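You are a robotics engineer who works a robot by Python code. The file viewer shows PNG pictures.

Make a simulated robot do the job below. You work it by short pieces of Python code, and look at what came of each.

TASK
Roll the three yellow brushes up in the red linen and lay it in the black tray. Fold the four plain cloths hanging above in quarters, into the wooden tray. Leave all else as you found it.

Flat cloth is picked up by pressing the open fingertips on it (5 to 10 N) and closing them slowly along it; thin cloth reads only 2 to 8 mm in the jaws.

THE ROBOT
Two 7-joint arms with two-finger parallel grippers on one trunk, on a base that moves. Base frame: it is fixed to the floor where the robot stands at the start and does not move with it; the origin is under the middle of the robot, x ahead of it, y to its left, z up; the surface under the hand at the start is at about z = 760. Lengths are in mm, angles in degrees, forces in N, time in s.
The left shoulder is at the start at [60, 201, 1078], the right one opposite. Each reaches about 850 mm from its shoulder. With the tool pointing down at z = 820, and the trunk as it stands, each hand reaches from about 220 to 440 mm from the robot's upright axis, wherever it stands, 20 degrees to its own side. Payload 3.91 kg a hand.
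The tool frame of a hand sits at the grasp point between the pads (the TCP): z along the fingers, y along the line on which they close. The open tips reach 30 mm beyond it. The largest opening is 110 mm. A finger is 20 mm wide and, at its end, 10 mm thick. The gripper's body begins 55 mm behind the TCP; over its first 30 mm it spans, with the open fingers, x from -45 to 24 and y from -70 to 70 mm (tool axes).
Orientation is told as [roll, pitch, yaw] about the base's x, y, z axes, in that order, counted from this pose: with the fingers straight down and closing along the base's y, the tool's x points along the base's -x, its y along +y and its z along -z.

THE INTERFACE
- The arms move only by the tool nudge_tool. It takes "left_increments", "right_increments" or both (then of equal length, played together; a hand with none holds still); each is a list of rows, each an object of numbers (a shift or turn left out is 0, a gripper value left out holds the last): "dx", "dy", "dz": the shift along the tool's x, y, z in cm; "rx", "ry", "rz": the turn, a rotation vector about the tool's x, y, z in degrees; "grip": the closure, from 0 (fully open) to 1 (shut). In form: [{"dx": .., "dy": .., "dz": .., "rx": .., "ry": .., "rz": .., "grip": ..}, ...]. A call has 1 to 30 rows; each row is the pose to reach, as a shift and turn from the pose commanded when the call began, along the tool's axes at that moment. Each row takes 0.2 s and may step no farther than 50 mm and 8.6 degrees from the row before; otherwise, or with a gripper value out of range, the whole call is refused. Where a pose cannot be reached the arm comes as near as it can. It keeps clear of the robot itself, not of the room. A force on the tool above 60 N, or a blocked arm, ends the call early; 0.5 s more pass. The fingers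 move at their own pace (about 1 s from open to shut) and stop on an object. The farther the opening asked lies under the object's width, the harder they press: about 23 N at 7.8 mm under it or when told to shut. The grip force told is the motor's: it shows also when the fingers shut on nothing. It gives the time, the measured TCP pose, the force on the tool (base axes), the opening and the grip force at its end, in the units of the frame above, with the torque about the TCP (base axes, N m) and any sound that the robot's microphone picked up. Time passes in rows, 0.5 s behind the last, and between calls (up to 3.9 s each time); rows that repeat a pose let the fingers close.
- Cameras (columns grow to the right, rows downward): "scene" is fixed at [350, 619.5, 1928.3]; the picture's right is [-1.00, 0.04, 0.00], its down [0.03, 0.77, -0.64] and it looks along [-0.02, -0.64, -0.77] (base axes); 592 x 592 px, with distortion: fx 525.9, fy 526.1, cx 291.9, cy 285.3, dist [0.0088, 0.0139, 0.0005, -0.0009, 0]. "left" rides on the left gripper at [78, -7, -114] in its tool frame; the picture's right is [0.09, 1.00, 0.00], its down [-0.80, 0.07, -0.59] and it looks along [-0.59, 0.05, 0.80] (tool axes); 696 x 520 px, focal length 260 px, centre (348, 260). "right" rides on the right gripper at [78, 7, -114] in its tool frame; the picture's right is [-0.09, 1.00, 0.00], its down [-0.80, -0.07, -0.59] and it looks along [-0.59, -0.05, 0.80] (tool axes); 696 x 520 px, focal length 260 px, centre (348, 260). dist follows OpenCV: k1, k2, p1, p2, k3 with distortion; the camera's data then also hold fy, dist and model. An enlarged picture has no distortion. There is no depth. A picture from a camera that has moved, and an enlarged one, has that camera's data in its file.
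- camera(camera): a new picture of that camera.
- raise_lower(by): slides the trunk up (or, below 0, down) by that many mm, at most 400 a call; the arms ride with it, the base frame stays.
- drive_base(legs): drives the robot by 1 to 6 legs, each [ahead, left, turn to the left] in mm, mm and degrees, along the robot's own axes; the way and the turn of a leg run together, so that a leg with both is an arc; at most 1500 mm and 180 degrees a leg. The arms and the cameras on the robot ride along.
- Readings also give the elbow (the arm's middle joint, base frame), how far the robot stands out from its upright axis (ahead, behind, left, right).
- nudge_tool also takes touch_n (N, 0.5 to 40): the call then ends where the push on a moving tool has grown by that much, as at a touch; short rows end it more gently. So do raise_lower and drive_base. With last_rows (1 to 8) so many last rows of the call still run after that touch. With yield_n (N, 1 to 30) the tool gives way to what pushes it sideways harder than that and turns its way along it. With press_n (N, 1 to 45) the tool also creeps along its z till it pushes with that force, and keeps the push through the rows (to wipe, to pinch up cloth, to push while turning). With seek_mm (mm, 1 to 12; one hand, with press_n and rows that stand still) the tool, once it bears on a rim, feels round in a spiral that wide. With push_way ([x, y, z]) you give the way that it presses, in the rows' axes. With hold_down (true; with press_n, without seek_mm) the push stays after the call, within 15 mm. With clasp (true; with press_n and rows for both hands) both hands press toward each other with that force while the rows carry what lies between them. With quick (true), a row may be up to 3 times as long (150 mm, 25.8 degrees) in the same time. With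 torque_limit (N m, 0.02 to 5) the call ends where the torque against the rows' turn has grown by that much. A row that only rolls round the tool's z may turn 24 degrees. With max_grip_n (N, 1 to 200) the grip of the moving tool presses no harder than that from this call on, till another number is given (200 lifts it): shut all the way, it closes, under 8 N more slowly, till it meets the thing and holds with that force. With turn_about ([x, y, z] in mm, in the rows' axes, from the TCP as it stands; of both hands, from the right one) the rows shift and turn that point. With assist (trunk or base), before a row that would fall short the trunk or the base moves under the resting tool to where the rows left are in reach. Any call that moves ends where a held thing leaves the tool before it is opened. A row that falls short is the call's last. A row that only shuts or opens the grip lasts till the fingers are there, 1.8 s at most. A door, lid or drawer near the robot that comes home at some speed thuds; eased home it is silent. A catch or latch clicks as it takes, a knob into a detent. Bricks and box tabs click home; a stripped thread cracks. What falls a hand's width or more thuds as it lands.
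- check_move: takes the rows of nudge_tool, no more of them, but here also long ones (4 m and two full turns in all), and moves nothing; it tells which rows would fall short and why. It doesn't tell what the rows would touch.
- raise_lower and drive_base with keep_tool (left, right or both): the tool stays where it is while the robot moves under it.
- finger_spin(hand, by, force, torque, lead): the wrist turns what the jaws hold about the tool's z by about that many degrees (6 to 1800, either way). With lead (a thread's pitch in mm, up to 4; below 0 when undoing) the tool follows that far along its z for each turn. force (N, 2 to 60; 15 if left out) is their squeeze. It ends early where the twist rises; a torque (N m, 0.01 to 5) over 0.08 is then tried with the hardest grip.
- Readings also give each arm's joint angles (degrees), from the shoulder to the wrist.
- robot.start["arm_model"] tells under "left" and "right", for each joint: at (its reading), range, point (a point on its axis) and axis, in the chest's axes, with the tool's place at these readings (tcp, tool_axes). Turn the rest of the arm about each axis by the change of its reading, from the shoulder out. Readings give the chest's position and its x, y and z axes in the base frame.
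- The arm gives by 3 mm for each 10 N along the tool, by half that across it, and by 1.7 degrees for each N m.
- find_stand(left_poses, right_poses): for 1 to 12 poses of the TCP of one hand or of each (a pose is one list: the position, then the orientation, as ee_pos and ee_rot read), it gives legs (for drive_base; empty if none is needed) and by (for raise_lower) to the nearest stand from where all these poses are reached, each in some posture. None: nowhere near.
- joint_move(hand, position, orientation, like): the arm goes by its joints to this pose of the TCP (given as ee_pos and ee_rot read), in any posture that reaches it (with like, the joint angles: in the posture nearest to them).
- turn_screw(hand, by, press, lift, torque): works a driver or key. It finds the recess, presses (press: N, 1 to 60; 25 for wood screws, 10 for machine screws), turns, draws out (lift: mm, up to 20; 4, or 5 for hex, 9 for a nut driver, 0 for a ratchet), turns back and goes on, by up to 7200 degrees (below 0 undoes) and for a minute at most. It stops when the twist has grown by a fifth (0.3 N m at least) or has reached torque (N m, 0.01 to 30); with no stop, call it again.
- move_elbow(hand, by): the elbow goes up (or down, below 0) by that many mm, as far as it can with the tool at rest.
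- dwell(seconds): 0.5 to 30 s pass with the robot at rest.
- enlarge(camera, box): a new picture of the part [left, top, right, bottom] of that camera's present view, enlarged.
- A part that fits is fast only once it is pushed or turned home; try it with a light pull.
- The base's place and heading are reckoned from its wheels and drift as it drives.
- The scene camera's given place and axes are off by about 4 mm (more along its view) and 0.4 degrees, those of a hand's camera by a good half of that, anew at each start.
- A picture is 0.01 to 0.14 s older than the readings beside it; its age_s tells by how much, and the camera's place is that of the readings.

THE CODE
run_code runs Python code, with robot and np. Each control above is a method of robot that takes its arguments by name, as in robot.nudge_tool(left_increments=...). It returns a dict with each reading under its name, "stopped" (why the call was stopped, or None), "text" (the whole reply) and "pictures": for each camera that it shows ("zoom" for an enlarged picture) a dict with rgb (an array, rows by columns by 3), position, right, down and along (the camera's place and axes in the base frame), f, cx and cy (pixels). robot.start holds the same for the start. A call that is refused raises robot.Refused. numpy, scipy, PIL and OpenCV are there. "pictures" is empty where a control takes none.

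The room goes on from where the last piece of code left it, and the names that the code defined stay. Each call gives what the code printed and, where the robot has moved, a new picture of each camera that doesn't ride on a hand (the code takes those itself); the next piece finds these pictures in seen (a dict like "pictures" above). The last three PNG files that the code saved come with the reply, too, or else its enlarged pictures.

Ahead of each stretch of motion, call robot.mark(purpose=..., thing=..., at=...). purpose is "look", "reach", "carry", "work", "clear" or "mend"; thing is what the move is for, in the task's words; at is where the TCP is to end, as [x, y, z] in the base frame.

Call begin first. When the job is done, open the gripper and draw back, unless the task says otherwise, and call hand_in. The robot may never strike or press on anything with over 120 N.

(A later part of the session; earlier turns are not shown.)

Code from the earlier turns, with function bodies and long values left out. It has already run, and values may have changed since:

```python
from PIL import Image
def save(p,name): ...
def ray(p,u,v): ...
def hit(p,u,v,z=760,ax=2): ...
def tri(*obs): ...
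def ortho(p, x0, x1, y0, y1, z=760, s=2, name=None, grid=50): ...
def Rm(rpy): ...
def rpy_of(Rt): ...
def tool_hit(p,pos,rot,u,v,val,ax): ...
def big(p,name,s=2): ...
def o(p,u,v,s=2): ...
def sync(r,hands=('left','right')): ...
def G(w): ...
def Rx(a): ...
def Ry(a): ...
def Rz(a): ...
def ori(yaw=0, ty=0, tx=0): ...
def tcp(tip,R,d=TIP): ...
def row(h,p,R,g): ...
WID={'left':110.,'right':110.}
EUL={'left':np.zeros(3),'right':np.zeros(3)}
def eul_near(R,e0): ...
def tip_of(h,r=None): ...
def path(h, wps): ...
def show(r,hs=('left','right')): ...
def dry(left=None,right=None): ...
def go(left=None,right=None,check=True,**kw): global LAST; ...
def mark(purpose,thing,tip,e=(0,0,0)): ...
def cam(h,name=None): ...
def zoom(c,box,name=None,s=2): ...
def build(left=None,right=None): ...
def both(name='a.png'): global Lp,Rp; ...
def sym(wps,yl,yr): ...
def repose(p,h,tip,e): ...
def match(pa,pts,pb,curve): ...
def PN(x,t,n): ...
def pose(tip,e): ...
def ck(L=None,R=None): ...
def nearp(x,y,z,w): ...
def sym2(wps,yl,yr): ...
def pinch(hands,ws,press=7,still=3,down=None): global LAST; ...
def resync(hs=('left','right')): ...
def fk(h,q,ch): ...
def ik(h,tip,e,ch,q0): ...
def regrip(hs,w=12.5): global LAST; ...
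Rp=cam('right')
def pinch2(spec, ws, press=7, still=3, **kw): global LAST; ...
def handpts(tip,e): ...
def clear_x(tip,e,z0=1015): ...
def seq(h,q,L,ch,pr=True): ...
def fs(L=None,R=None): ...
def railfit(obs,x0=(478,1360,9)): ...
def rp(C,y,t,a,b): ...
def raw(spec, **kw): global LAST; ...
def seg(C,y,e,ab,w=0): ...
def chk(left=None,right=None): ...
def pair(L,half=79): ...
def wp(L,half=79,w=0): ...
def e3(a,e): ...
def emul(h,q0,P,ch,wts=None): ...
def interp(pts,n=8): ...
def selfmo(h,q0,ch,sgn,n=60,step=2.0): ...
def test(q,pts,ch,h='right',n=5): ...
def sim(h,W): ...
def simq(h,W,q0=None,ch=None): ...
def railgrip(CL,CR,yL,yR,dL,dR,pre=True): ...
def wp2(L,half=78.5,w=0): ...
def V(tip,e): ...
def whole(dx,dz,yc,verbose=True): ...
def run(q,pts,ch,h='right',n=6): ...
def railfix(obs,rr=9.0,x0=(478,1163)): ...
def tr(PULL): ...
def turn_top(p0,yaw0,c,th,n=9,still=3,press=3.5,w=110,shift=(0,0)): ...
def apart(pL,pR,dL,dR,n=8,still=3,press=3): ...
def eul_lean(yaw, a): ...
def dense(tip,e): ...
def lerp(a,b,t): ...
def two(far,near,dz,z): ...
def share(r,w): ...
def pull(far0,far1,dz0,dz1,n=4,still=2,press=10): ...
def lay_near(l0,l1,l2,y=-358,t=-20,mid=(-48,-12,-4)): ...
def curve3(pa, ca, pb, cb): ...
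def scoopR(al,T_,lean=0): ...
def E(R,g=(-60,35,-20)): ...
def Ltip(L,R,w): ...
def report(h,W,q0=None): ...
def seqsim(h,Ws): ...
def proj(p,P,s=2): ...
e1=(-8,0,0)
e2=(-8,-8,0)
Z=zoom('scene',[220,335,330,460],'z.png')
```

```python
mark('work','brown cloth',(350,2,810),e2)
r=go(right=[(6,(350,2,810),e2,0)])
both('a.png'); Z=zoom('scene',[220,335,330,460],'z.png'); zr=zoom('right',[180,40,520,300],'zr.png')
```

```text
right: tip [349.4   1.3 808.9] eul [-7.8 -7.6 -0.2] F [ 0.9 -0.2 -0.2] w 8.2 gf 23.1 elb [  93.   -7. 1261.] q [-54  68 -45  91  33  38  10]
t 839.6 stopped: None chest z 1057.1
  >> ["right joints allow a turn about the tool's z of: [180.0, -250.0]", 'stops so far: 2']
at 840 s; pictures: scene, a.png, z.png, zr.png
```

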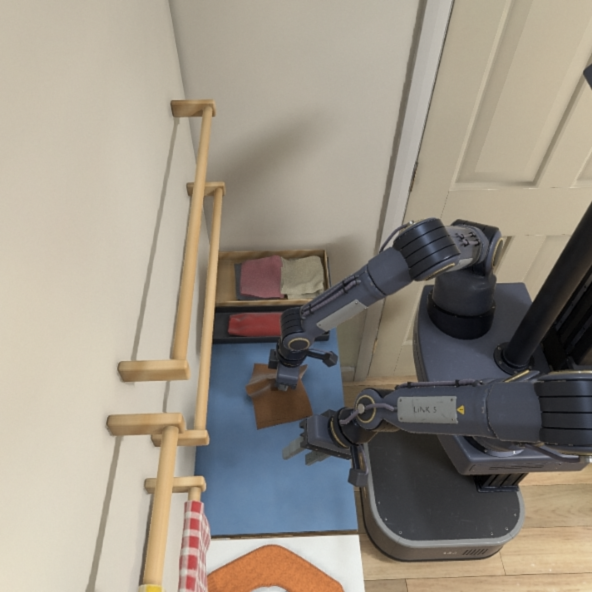

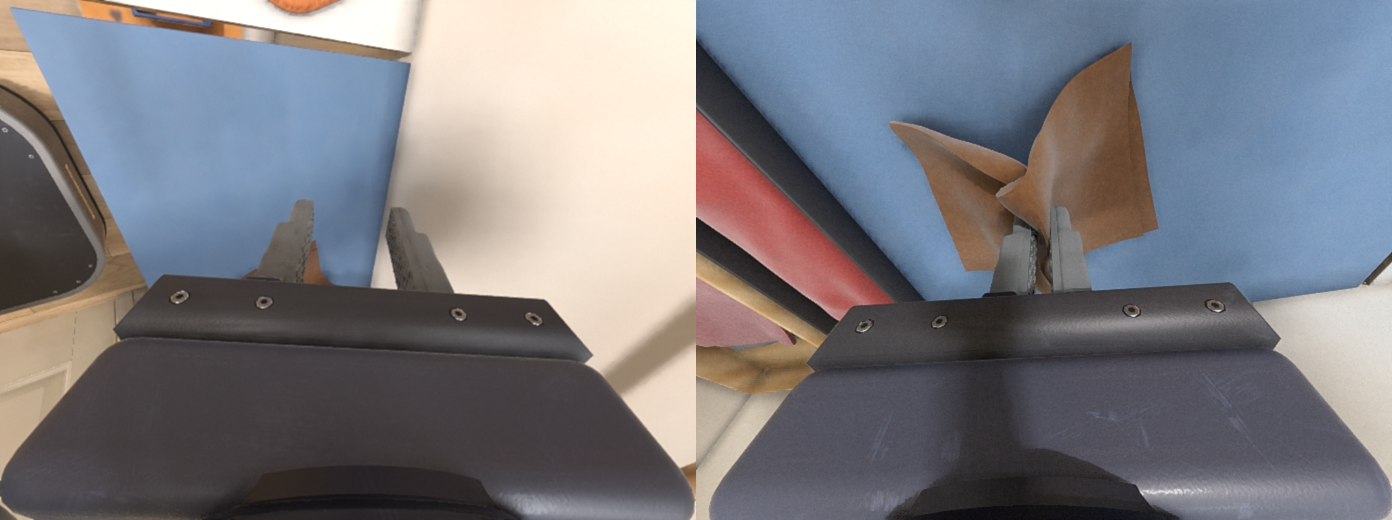

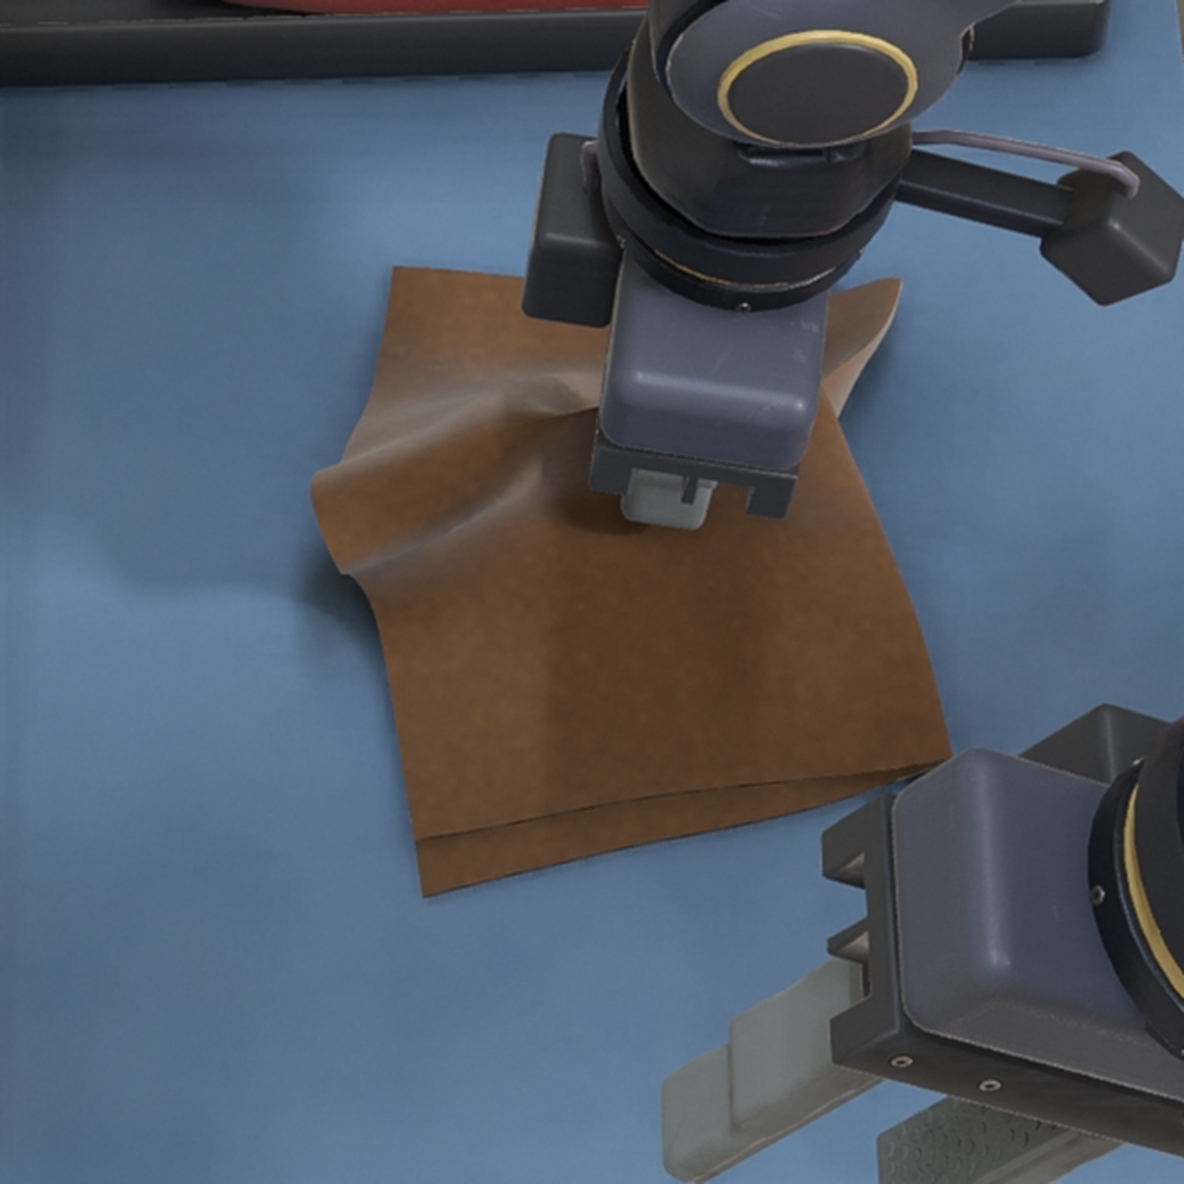

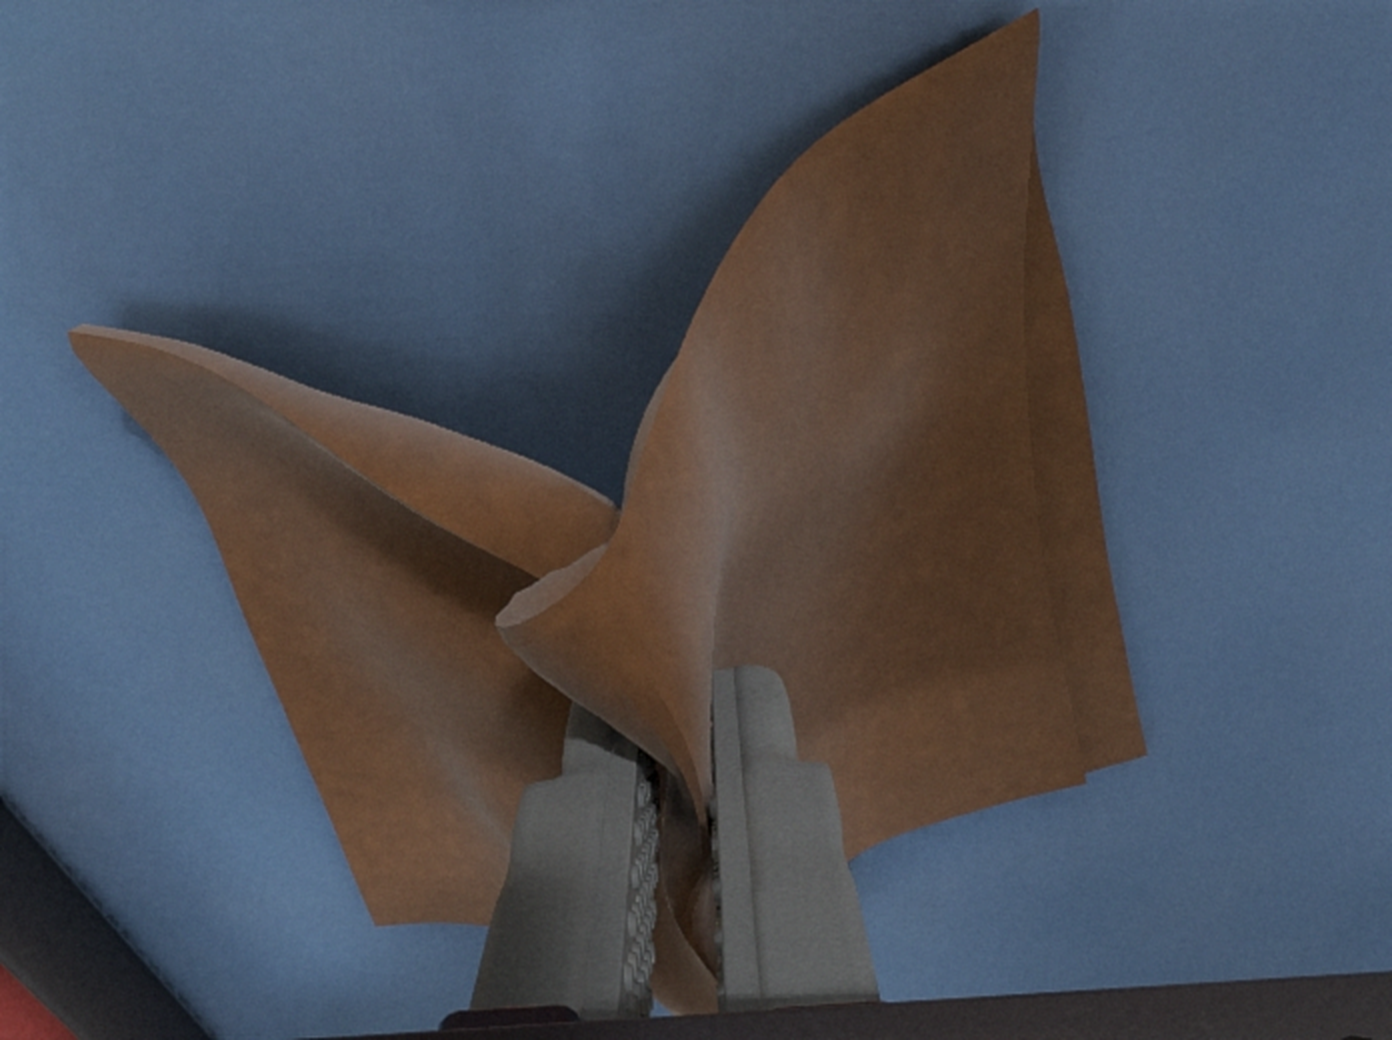

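```python
W1=[(7,(352,-5,905),(-10,-10,0),0),(9,(385,-175,935),(-50,-18,-8),0),(9,(455,-335,925),(-90,-26,-9),0)]
y=-338
for tx in (-8,-12):
    W2=[(4,(492,y,892),(-90,-30,tx),0),(4,(462,y,864),(-90,-32,tx),0),(4,(425,y,834),(-90,-34,tx),0),(4,(392,y,809),(-90,-37,tx),0),(3,(372,y,798),(-90,-38,tx),0)]
    seqsim('right',[W1,W2,[(4,(350,y,825),None,30),(8,(330,y+20,920),(-90,-25,-8),44)]])
P=path('right',W1); PL=np.r_[tip_of('left'),EUL['left']]
from scipy.spatial.distance import cdist
print([round(cdist(dense(PL[:3],PL[3:6]),dense(v[:3],v[3:6])).min()) for v in P])
mark('carry','brown cloth',(372,y,798),(-90,-38,-10))
r=go(right=W1)
both('a.png'); z=zoom('scene',[195,205,315,325],'z.png'); zr=zoom('right',[200,60,520,300],'zr.png')
```

```text
right end [ 455 -335  925  -90  -26   -9    0] elb [ 140 -141 1296] y -140..-7 q [-31  53 -67  90  50  34  39] dqmax 4.0 clearx 481
right end [ 372 -338  798  -90  -38   -8    0] elb [  95 -413 1245] y -412..-145 q [ 36  43  17 116  30 -28  19] dqmax 13.0 clearx 501
right end [ 330 -318  920  -90  -25   -8   44] elb [  16 -320 1355] y -412..-311 q [  4  19  -6 117 125 -23 -59] dqmax 28.0 clearx 358
right end [ 455 -335  925  -90  -26   -9    0] elb [ 140 -141 1296] y -140..-7 q [-31  53 -67  90  50  34  39] dqmax 4.0 clearx 481
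right end [ 372 -338  798  -90  -38  -12    0] elb [ 114 -381 1258] y -380..-140 q [ 26  42   6 117  27 -29  26] dqmax 10.0 clearx 508
right end [ 330 -318  920  -90  -25   -8   44] elb [  26 -275 1366] y -380..-261 q [-18  21 -33 117 147 -17 -77] dqmax 54.0 clearx 358
[97, 93, 91, 91, 93, 95, 96, 102, 113, 129, 149, 161, 175, 189, 204, 220, 236, 255, 276, 298, 320, 341, 357, 369, 376]
right: tip [ 455.6 -335.5  924.5] eul [-89.7 -25.9  -9.3] F [ 1.   0.  -0.3] w 8.5 gf 22.7 elb [ 139. -139. 1296.] q [-32  53 -68  90  50  34  39]
t 845.0 stopped: None chest z 1056.7
  >> ["right joints allow a turn about the tool's z of: [140.0, -290.0]", 'stops so far: 2']
at 846 s; pictures: scene, a.png, z.png, zr.png
```

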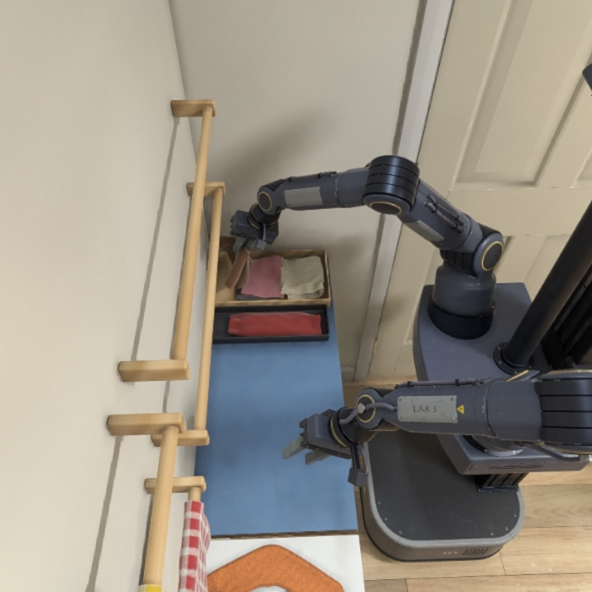

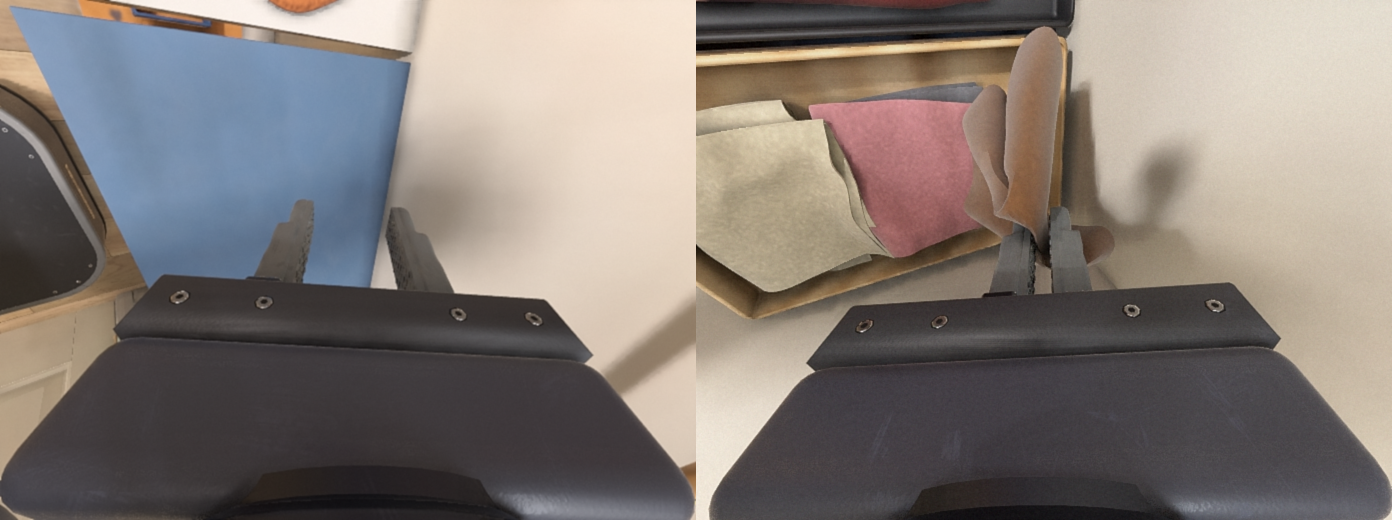

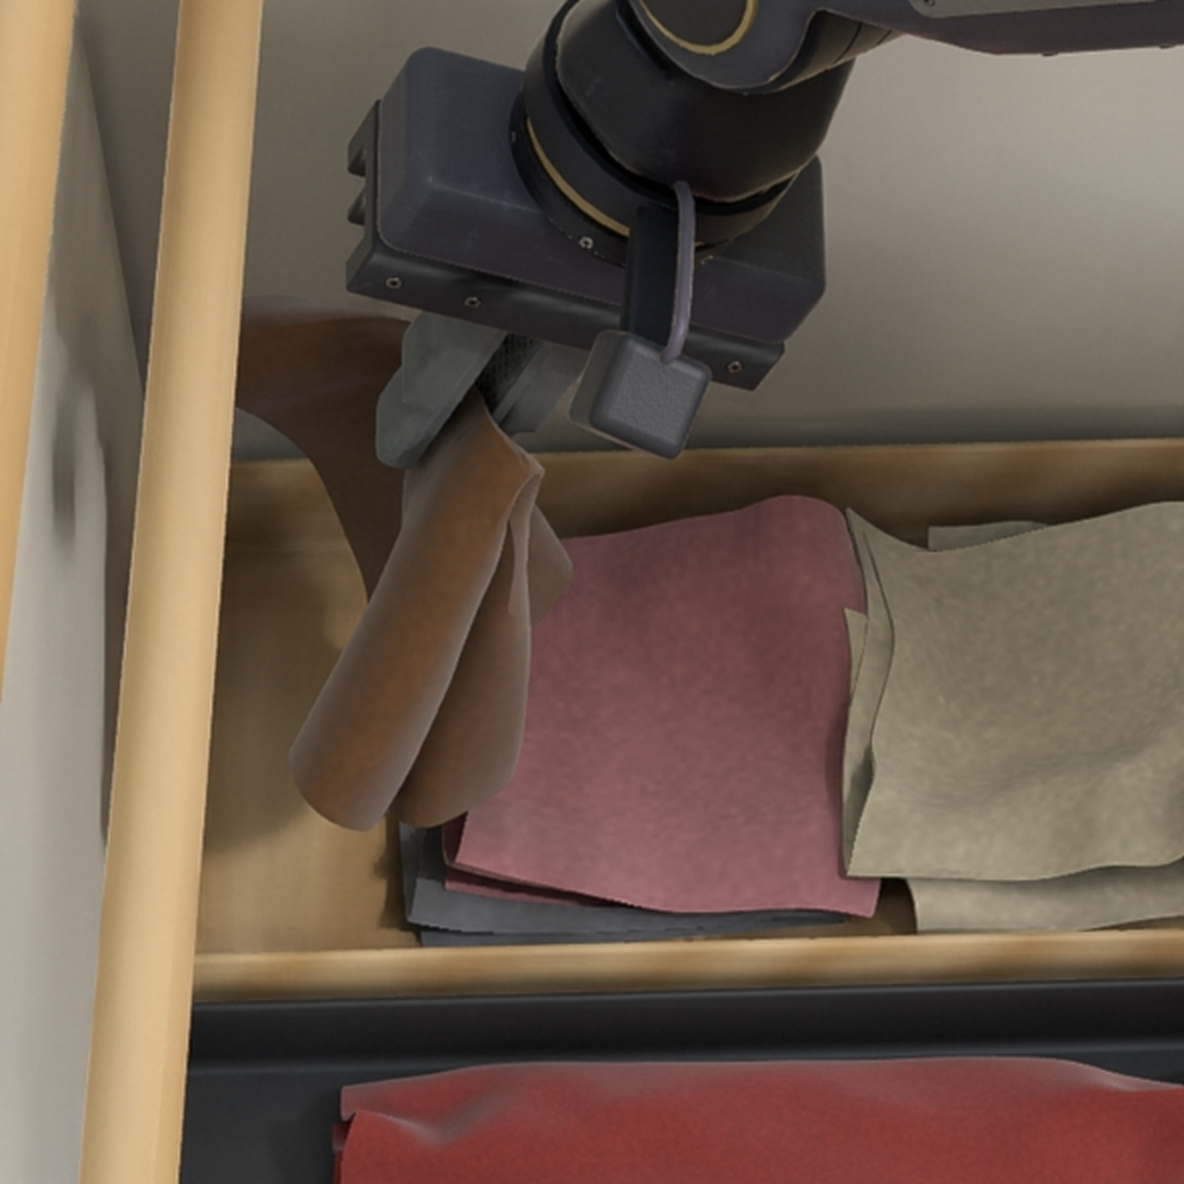

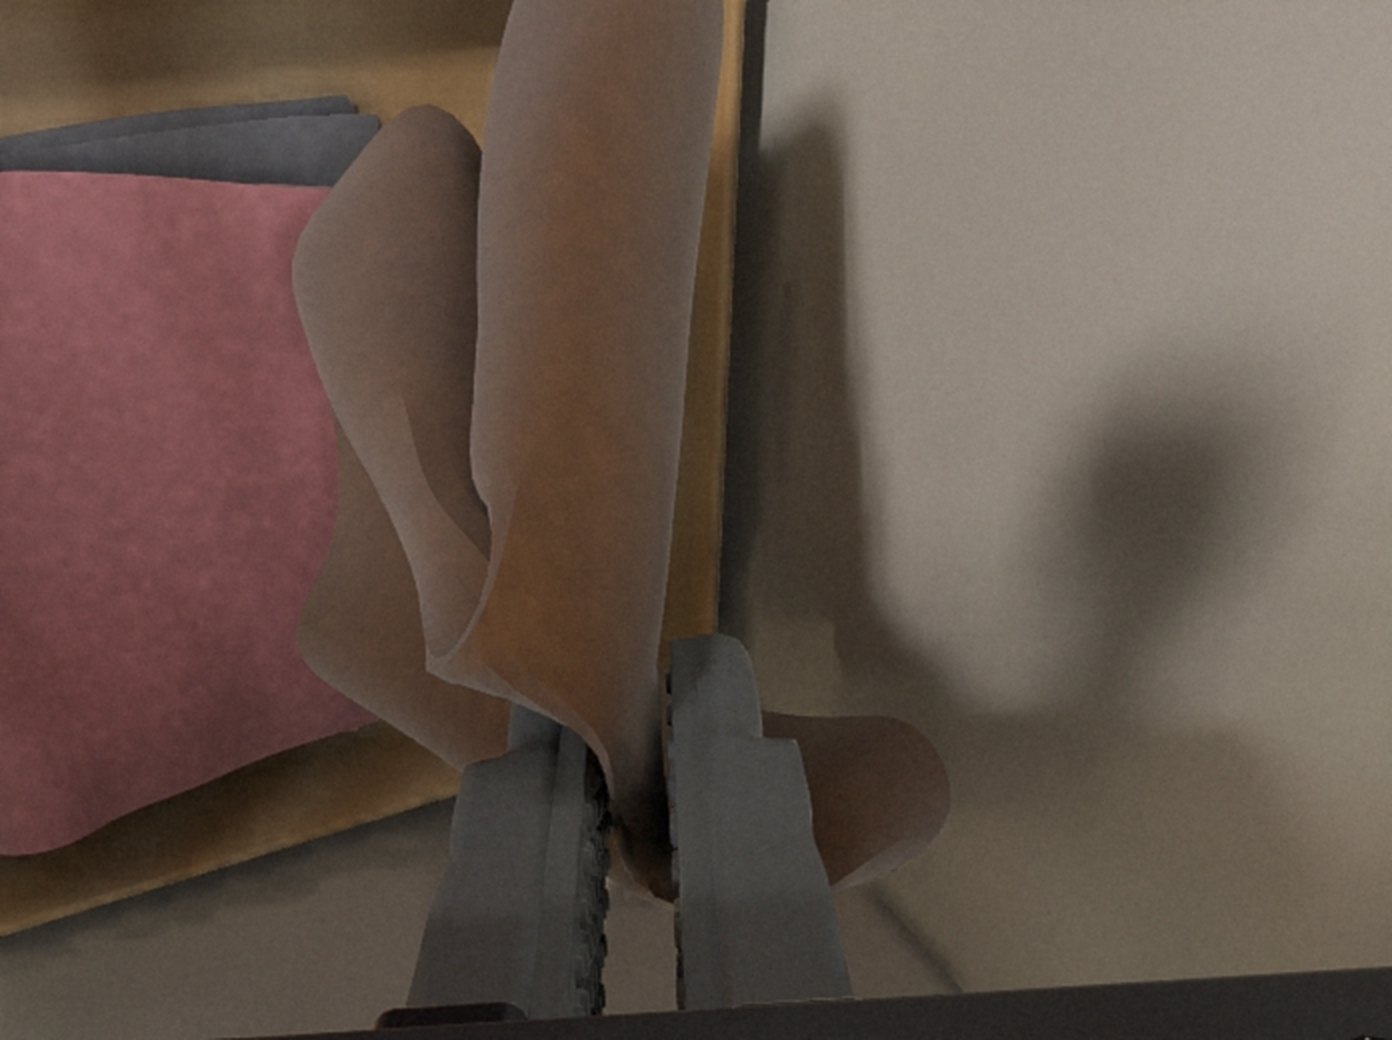

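```python
zr2=zoom('right',[240,10,440,290],'zr.png'); z2=zoom('scene',[205,222,275,292],'z.png')
```

```text
at 846 s; pictures: zr.png, z.png
```

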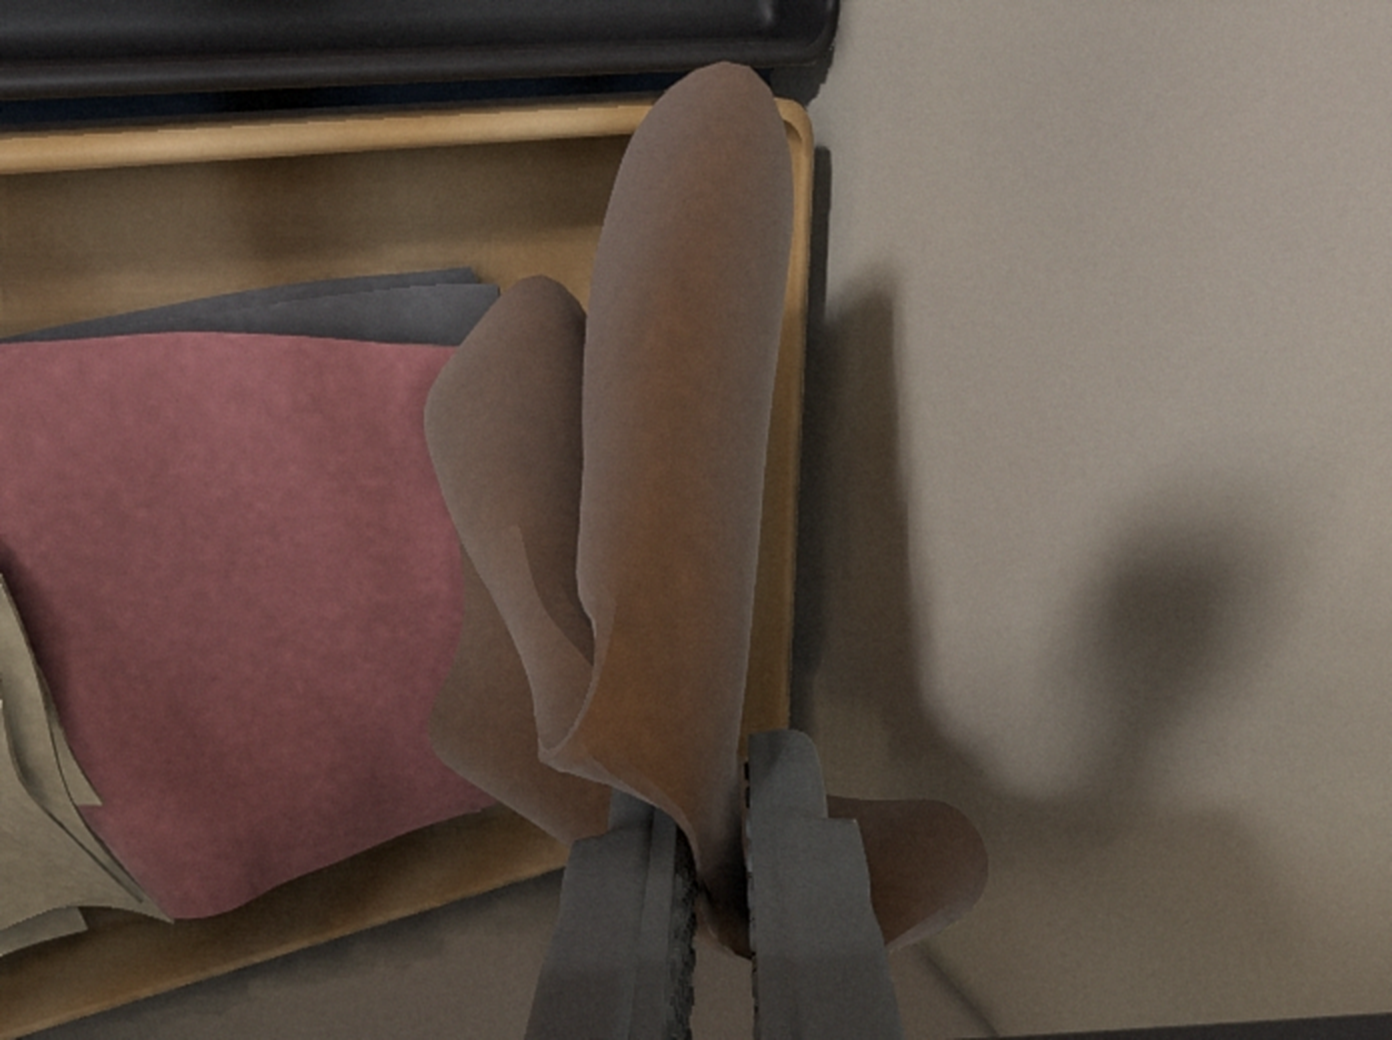

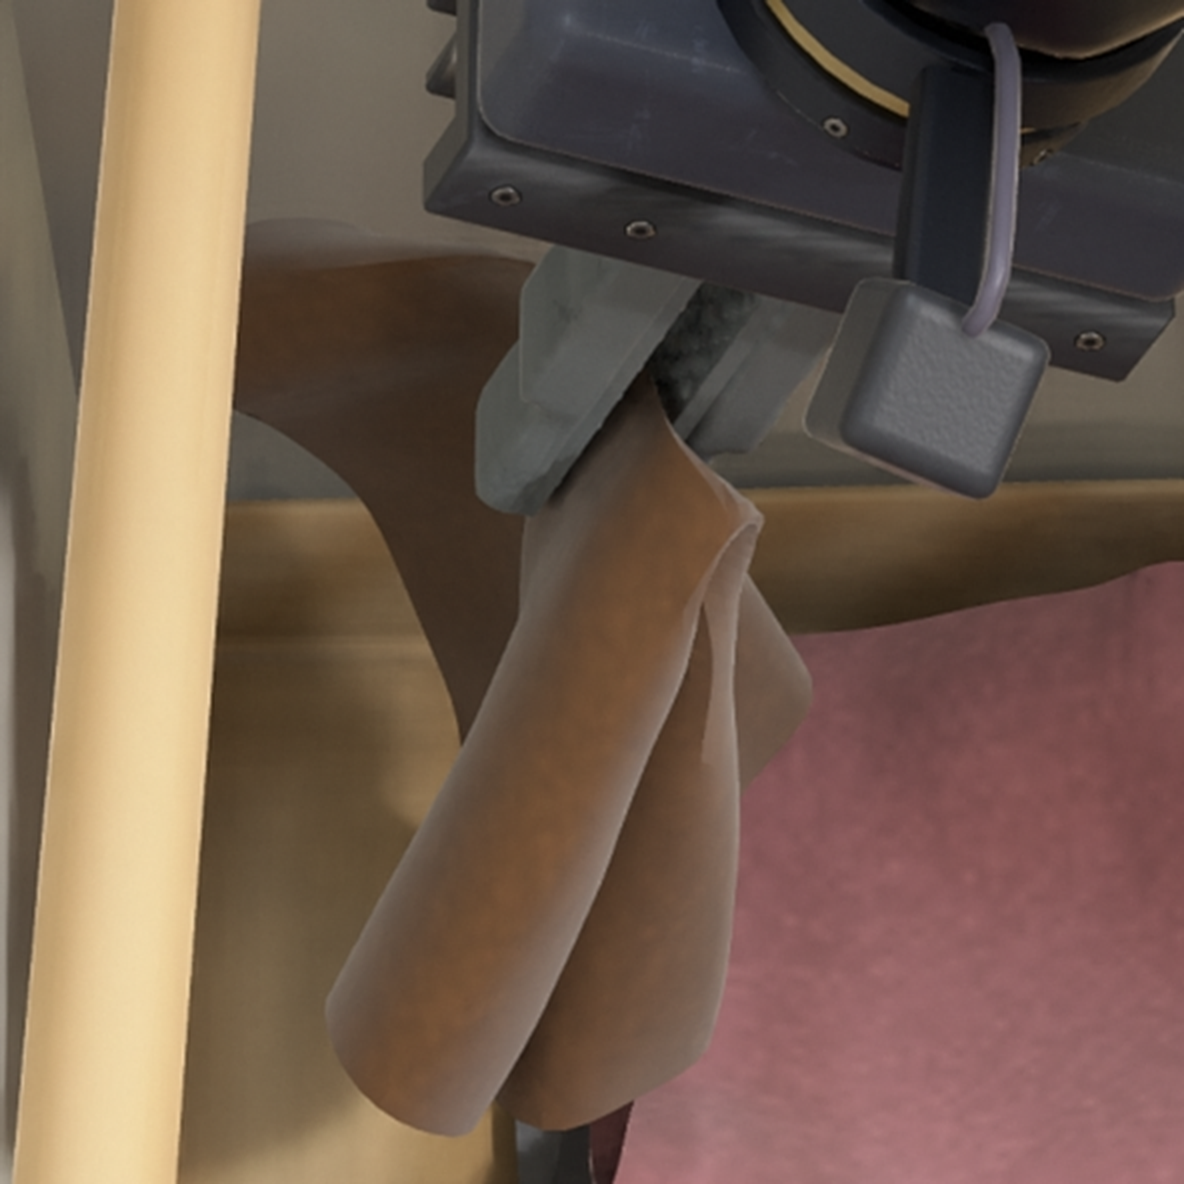

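```python
for nm,a,b in [('top tube end',(430,1130),(722,63)),('top tube far',(327,1010),(790,170)),('under tube end',(545,1128),(538,277)),('under near corner',(705,1055),(427,410)),('near lobe',(810,690),(432,735)),('apex',(757,520),(545,757))]:
    print(nm,tri(o(z2,*a),o(zr2,*b)))
for zz in (880,900,920,940):
    for q in [(988,865),(930,800),(890,950)]:
        P=hit(zr2,q[0]/2,q[1]/2,zz); print(zz,q,P.round(),(proj(z2,P)[0]*2).round())
print(zr2['position'])
```

```text
top tube end (array([ 477.3, -246.4,  879. ]), [1.1, 1.1])
top tube far (array([ 489. , -260.2,  887. ]), [3.7, 3.7])
under tube end (array([ 461.6, -277.5,  839.1]), [1.5, 1.5])
under near corner (array([ 437.6, -298. ,  832. ]), [0.9, 0.9])
near lobe (array([ 419.5, -349.5,  861.5]), [1.1, 1.1])
apex (array([ 421.5, -301.5,  951.2]), [1.9, 1.9])
880 (988, 865) [ 563. -428.  880.] [-56. 289.]
880 (930, 800) [ 537. -395.  880.] [ 91. 430.]
880 (890, 950) [ 531. -449.  880.] [145. 192.]
900 (988, 865) [ 543. -404.  900.] [ 44. 302.]
900 (930, 800) [ 520. -375.  900.] [176. 428.]
900 (890, 950) [ 515. -423.  900.] [223. 215.]
920 (988, 865) [ 522. -381.  920.] [148. 315.]
920 (930, 800) [ 503. -356.  920.] [265. 426.]
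920 (890, 950) [ 498. -397.  920.] [304. 239.]
940 (988, 865) [ 502. -357.  940.] [256. 329.]
940 (930, 800) [ 486. -336.  940.] [357. 424.]
940 (890, 950) [ 482. -371.  940.] [389. 264.]
[ 398.6 -237.6 1041.6]
at 846 s; pictures: none, as the robot has not moved
```

```python
def layW(tl,tx,tl0=-27,tx0=-6):
    f=lambda k:(-90,tl0+(tl-tl0)*k,tx0+(tx-tx0)*k)
    return [(4,(482,-374,905),f(0),0),(3,(474,-372,878),f(.2),0),(4,(447,-362,850),f(.45),0),(4,(416,-351,826),f(.7),0),(4,(388,-343,807),f(.9),0),(3,(370,-339,797),f(1),0)]
for tl in (-20,-24,-28,-32,-38):
    for tx in (4,0,-6,-12,-18,-24):
        E_,Q,P=simq('right',layW(tl,tx))
        print(tl,tx,'elb ymin %d'%E_[:,1].min(),'end',E_[-1].round(),'q',Q[-1].round().astype(int),'dq',np.abs(np.diff(Q,axis=0)).max().round())
```

```text
-20 4 elb ymin -236 end [ 163. -236. 1277.] q [-10  50 -46 102  66  27  14] dq 4.0
-20 0 elb ymin -224 end [ 163. -225. 1279.] q [-12  50 -46 103  65  22  15] dq 4.0
-20 -6 elb ymin -205 end [ 163. -205. 1280.] q [-16  52 -47 104  64  16  17] dq 4.0
-20 -12 elb ymin -182 end [ 165. -181. 1276.] q [-20  54 -49 106  62  11  21] dq 4.0
-20 -18 elb ymin -182 end [ 168. -149. 1268.] q [-25  58 -52 106  60   7  26] dq 4.0
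-20 -24 elb ymin -182 end [ 170. -110. 1251.] q [-30  64 -56 107  58   5  31] dq 4.0
-24 4 elb ymin -264 end [ 152. -265. 1284.] q [ -5  46 -38 105  74  20   2] dq 4.0
-24 0 elb ymin -261 end [ 150. -261. 1287.] q [ -6  46 -37 106  73  14   1] dq 4.0
-24 -6 elb ymin -261 end [ 147. -261. 1290.] q [ -6  45 -33 107  71   5   3] dq 4.0
-24 -12 elb ymin -249 end [ 150. -249. 1290.] q [ -9  46 -32 109  64  -3   9] dq 4.0
-24 -18 elb ymin -216 end [ 158. -217. 1285.] q [-15  50 -36 109  60  -7  17] dq 4.0
-24 -24 elb ymin -182 end [ 166. -173. 1275.] q [-22  55 -43 110  58  -9  23] dq 4.0
-28 4 elb ymin -299 end [ 138. -300. 1286.] q [  3  43 -28 107  88  14 -17] dq 5.0
-28 0 elb ymin -315 end [ 133. -308. 1288.] q [  5  42 -23 109 103   7 -34] dq 14.0
-28 -6 elb ymin -353 end [ 116. -354. 1278.] q [ 18  40  -3 110  62 -12  -1] dq 10.0
-28 -12 elb ymin -319 end [ 131. -320. 1283.] q [  8  42 -11 111  55 -16  10] dq 7.0
-28 -18 elb ymin -280 end [ 146. -281. 1285.] q [ -1  45 -20 112  52 -19  17] dq 5.0
-28 -24 elb ymin -236 end [ 159. -236. 1282.] q [-10  49 -28 113  51 -21  22] dq 4.0
-32 4 elb ymin -308 end [ 138. -303. 1285.] q [  4  43 -28 110 111  17 -40] dq 8.0
-32 0 elb ymin -316 end [ 144. -283. 1286.] q [ -1  44 -32 111 122  16 -51] dq 20.0
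-32 -6 elb ymin -395 end [  99. -395. 1260.] q [ 30  41  12 113  49 -20   6] dq 15.0
-32 -12 elb ymin -361 end [ 118. -361. 1270.] q [ 20  41   2 114  44 -23  14] dq 10.0
-32 -18 elb ymin -323 end [ 137. -323. 1276.] q [ 10  43  -8 115  43 -27  19] dq 8.0
-32 -24 elb ymin -282 end [ 154. -282. 1276.] q [  0  46 -16 115  43 -30  23] dq 7.0
-38 4 elb ymin -312 end [ 150. -288. 1278.] q [  1  46 -34 113 127  28 -55] dq 14.0
-38 0 elb ymin -315 end [ 159. -260. 1277.] q [ -5  48 -39 115 134  29 -59] dq 22.0
-38 -6 elb ymin -439 end [  78. -440. 1229.] q [ 44  44  26 116  34 -28  11] dq 27.0
-38 -12 elb ymin -405 end [ 103. -406. 1245.] q [ 33  43  15 117  31 -32  18] dq 17.0
-38 -18 elb ymin -371 end [ 125. -371. 1255.] q [ 23  44   5 118  31 -36  22] dq 14.0
-38 -24 elb ymin -333 end [ 146. -334. 1260.] q [ 13  46  -4 118  32 -40  25] dq 11.0
at 846 s; pictures: none, as the robot has not moved
```

```python
W=layW(-24,-3,-26,-5)
sim('right',W)
mark('carry','brown cloth',W[-1][1],W[-1][2])
r=go(right=W[:3])
both('a.png'); z=zoom('scene',[205,215,315,325],'z.png'); zr=zoom('right',[200,20,540,300],'zr.png')
```

```text
right elb y -260..-150 x<=175 z>=1265 end [ 148. -260. 1289.] qend [ -6  45 -35 107  73  10   1] qmin [-28  45 -66  80  51  10   1] qmax [ -6  56 -35 107  73  38  38]
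right: tip [ 447.4 -362.9  849.8] eul [-89.9 -25.   -4.6] F [1.2 0.1 0. ] w 8.2 gf 23.2 elb [ 170. -194. 1271.] q [-17  54 -55  90  59  29  26]
t 848.4 stopped: None chest z 1058.0
  >> ["right joints allow a turn about the tool's z of: [150.0, -290.0]", 'stops so far: 2']
at 849 s; pictures: scene, a.png, z.png, zr.png
```

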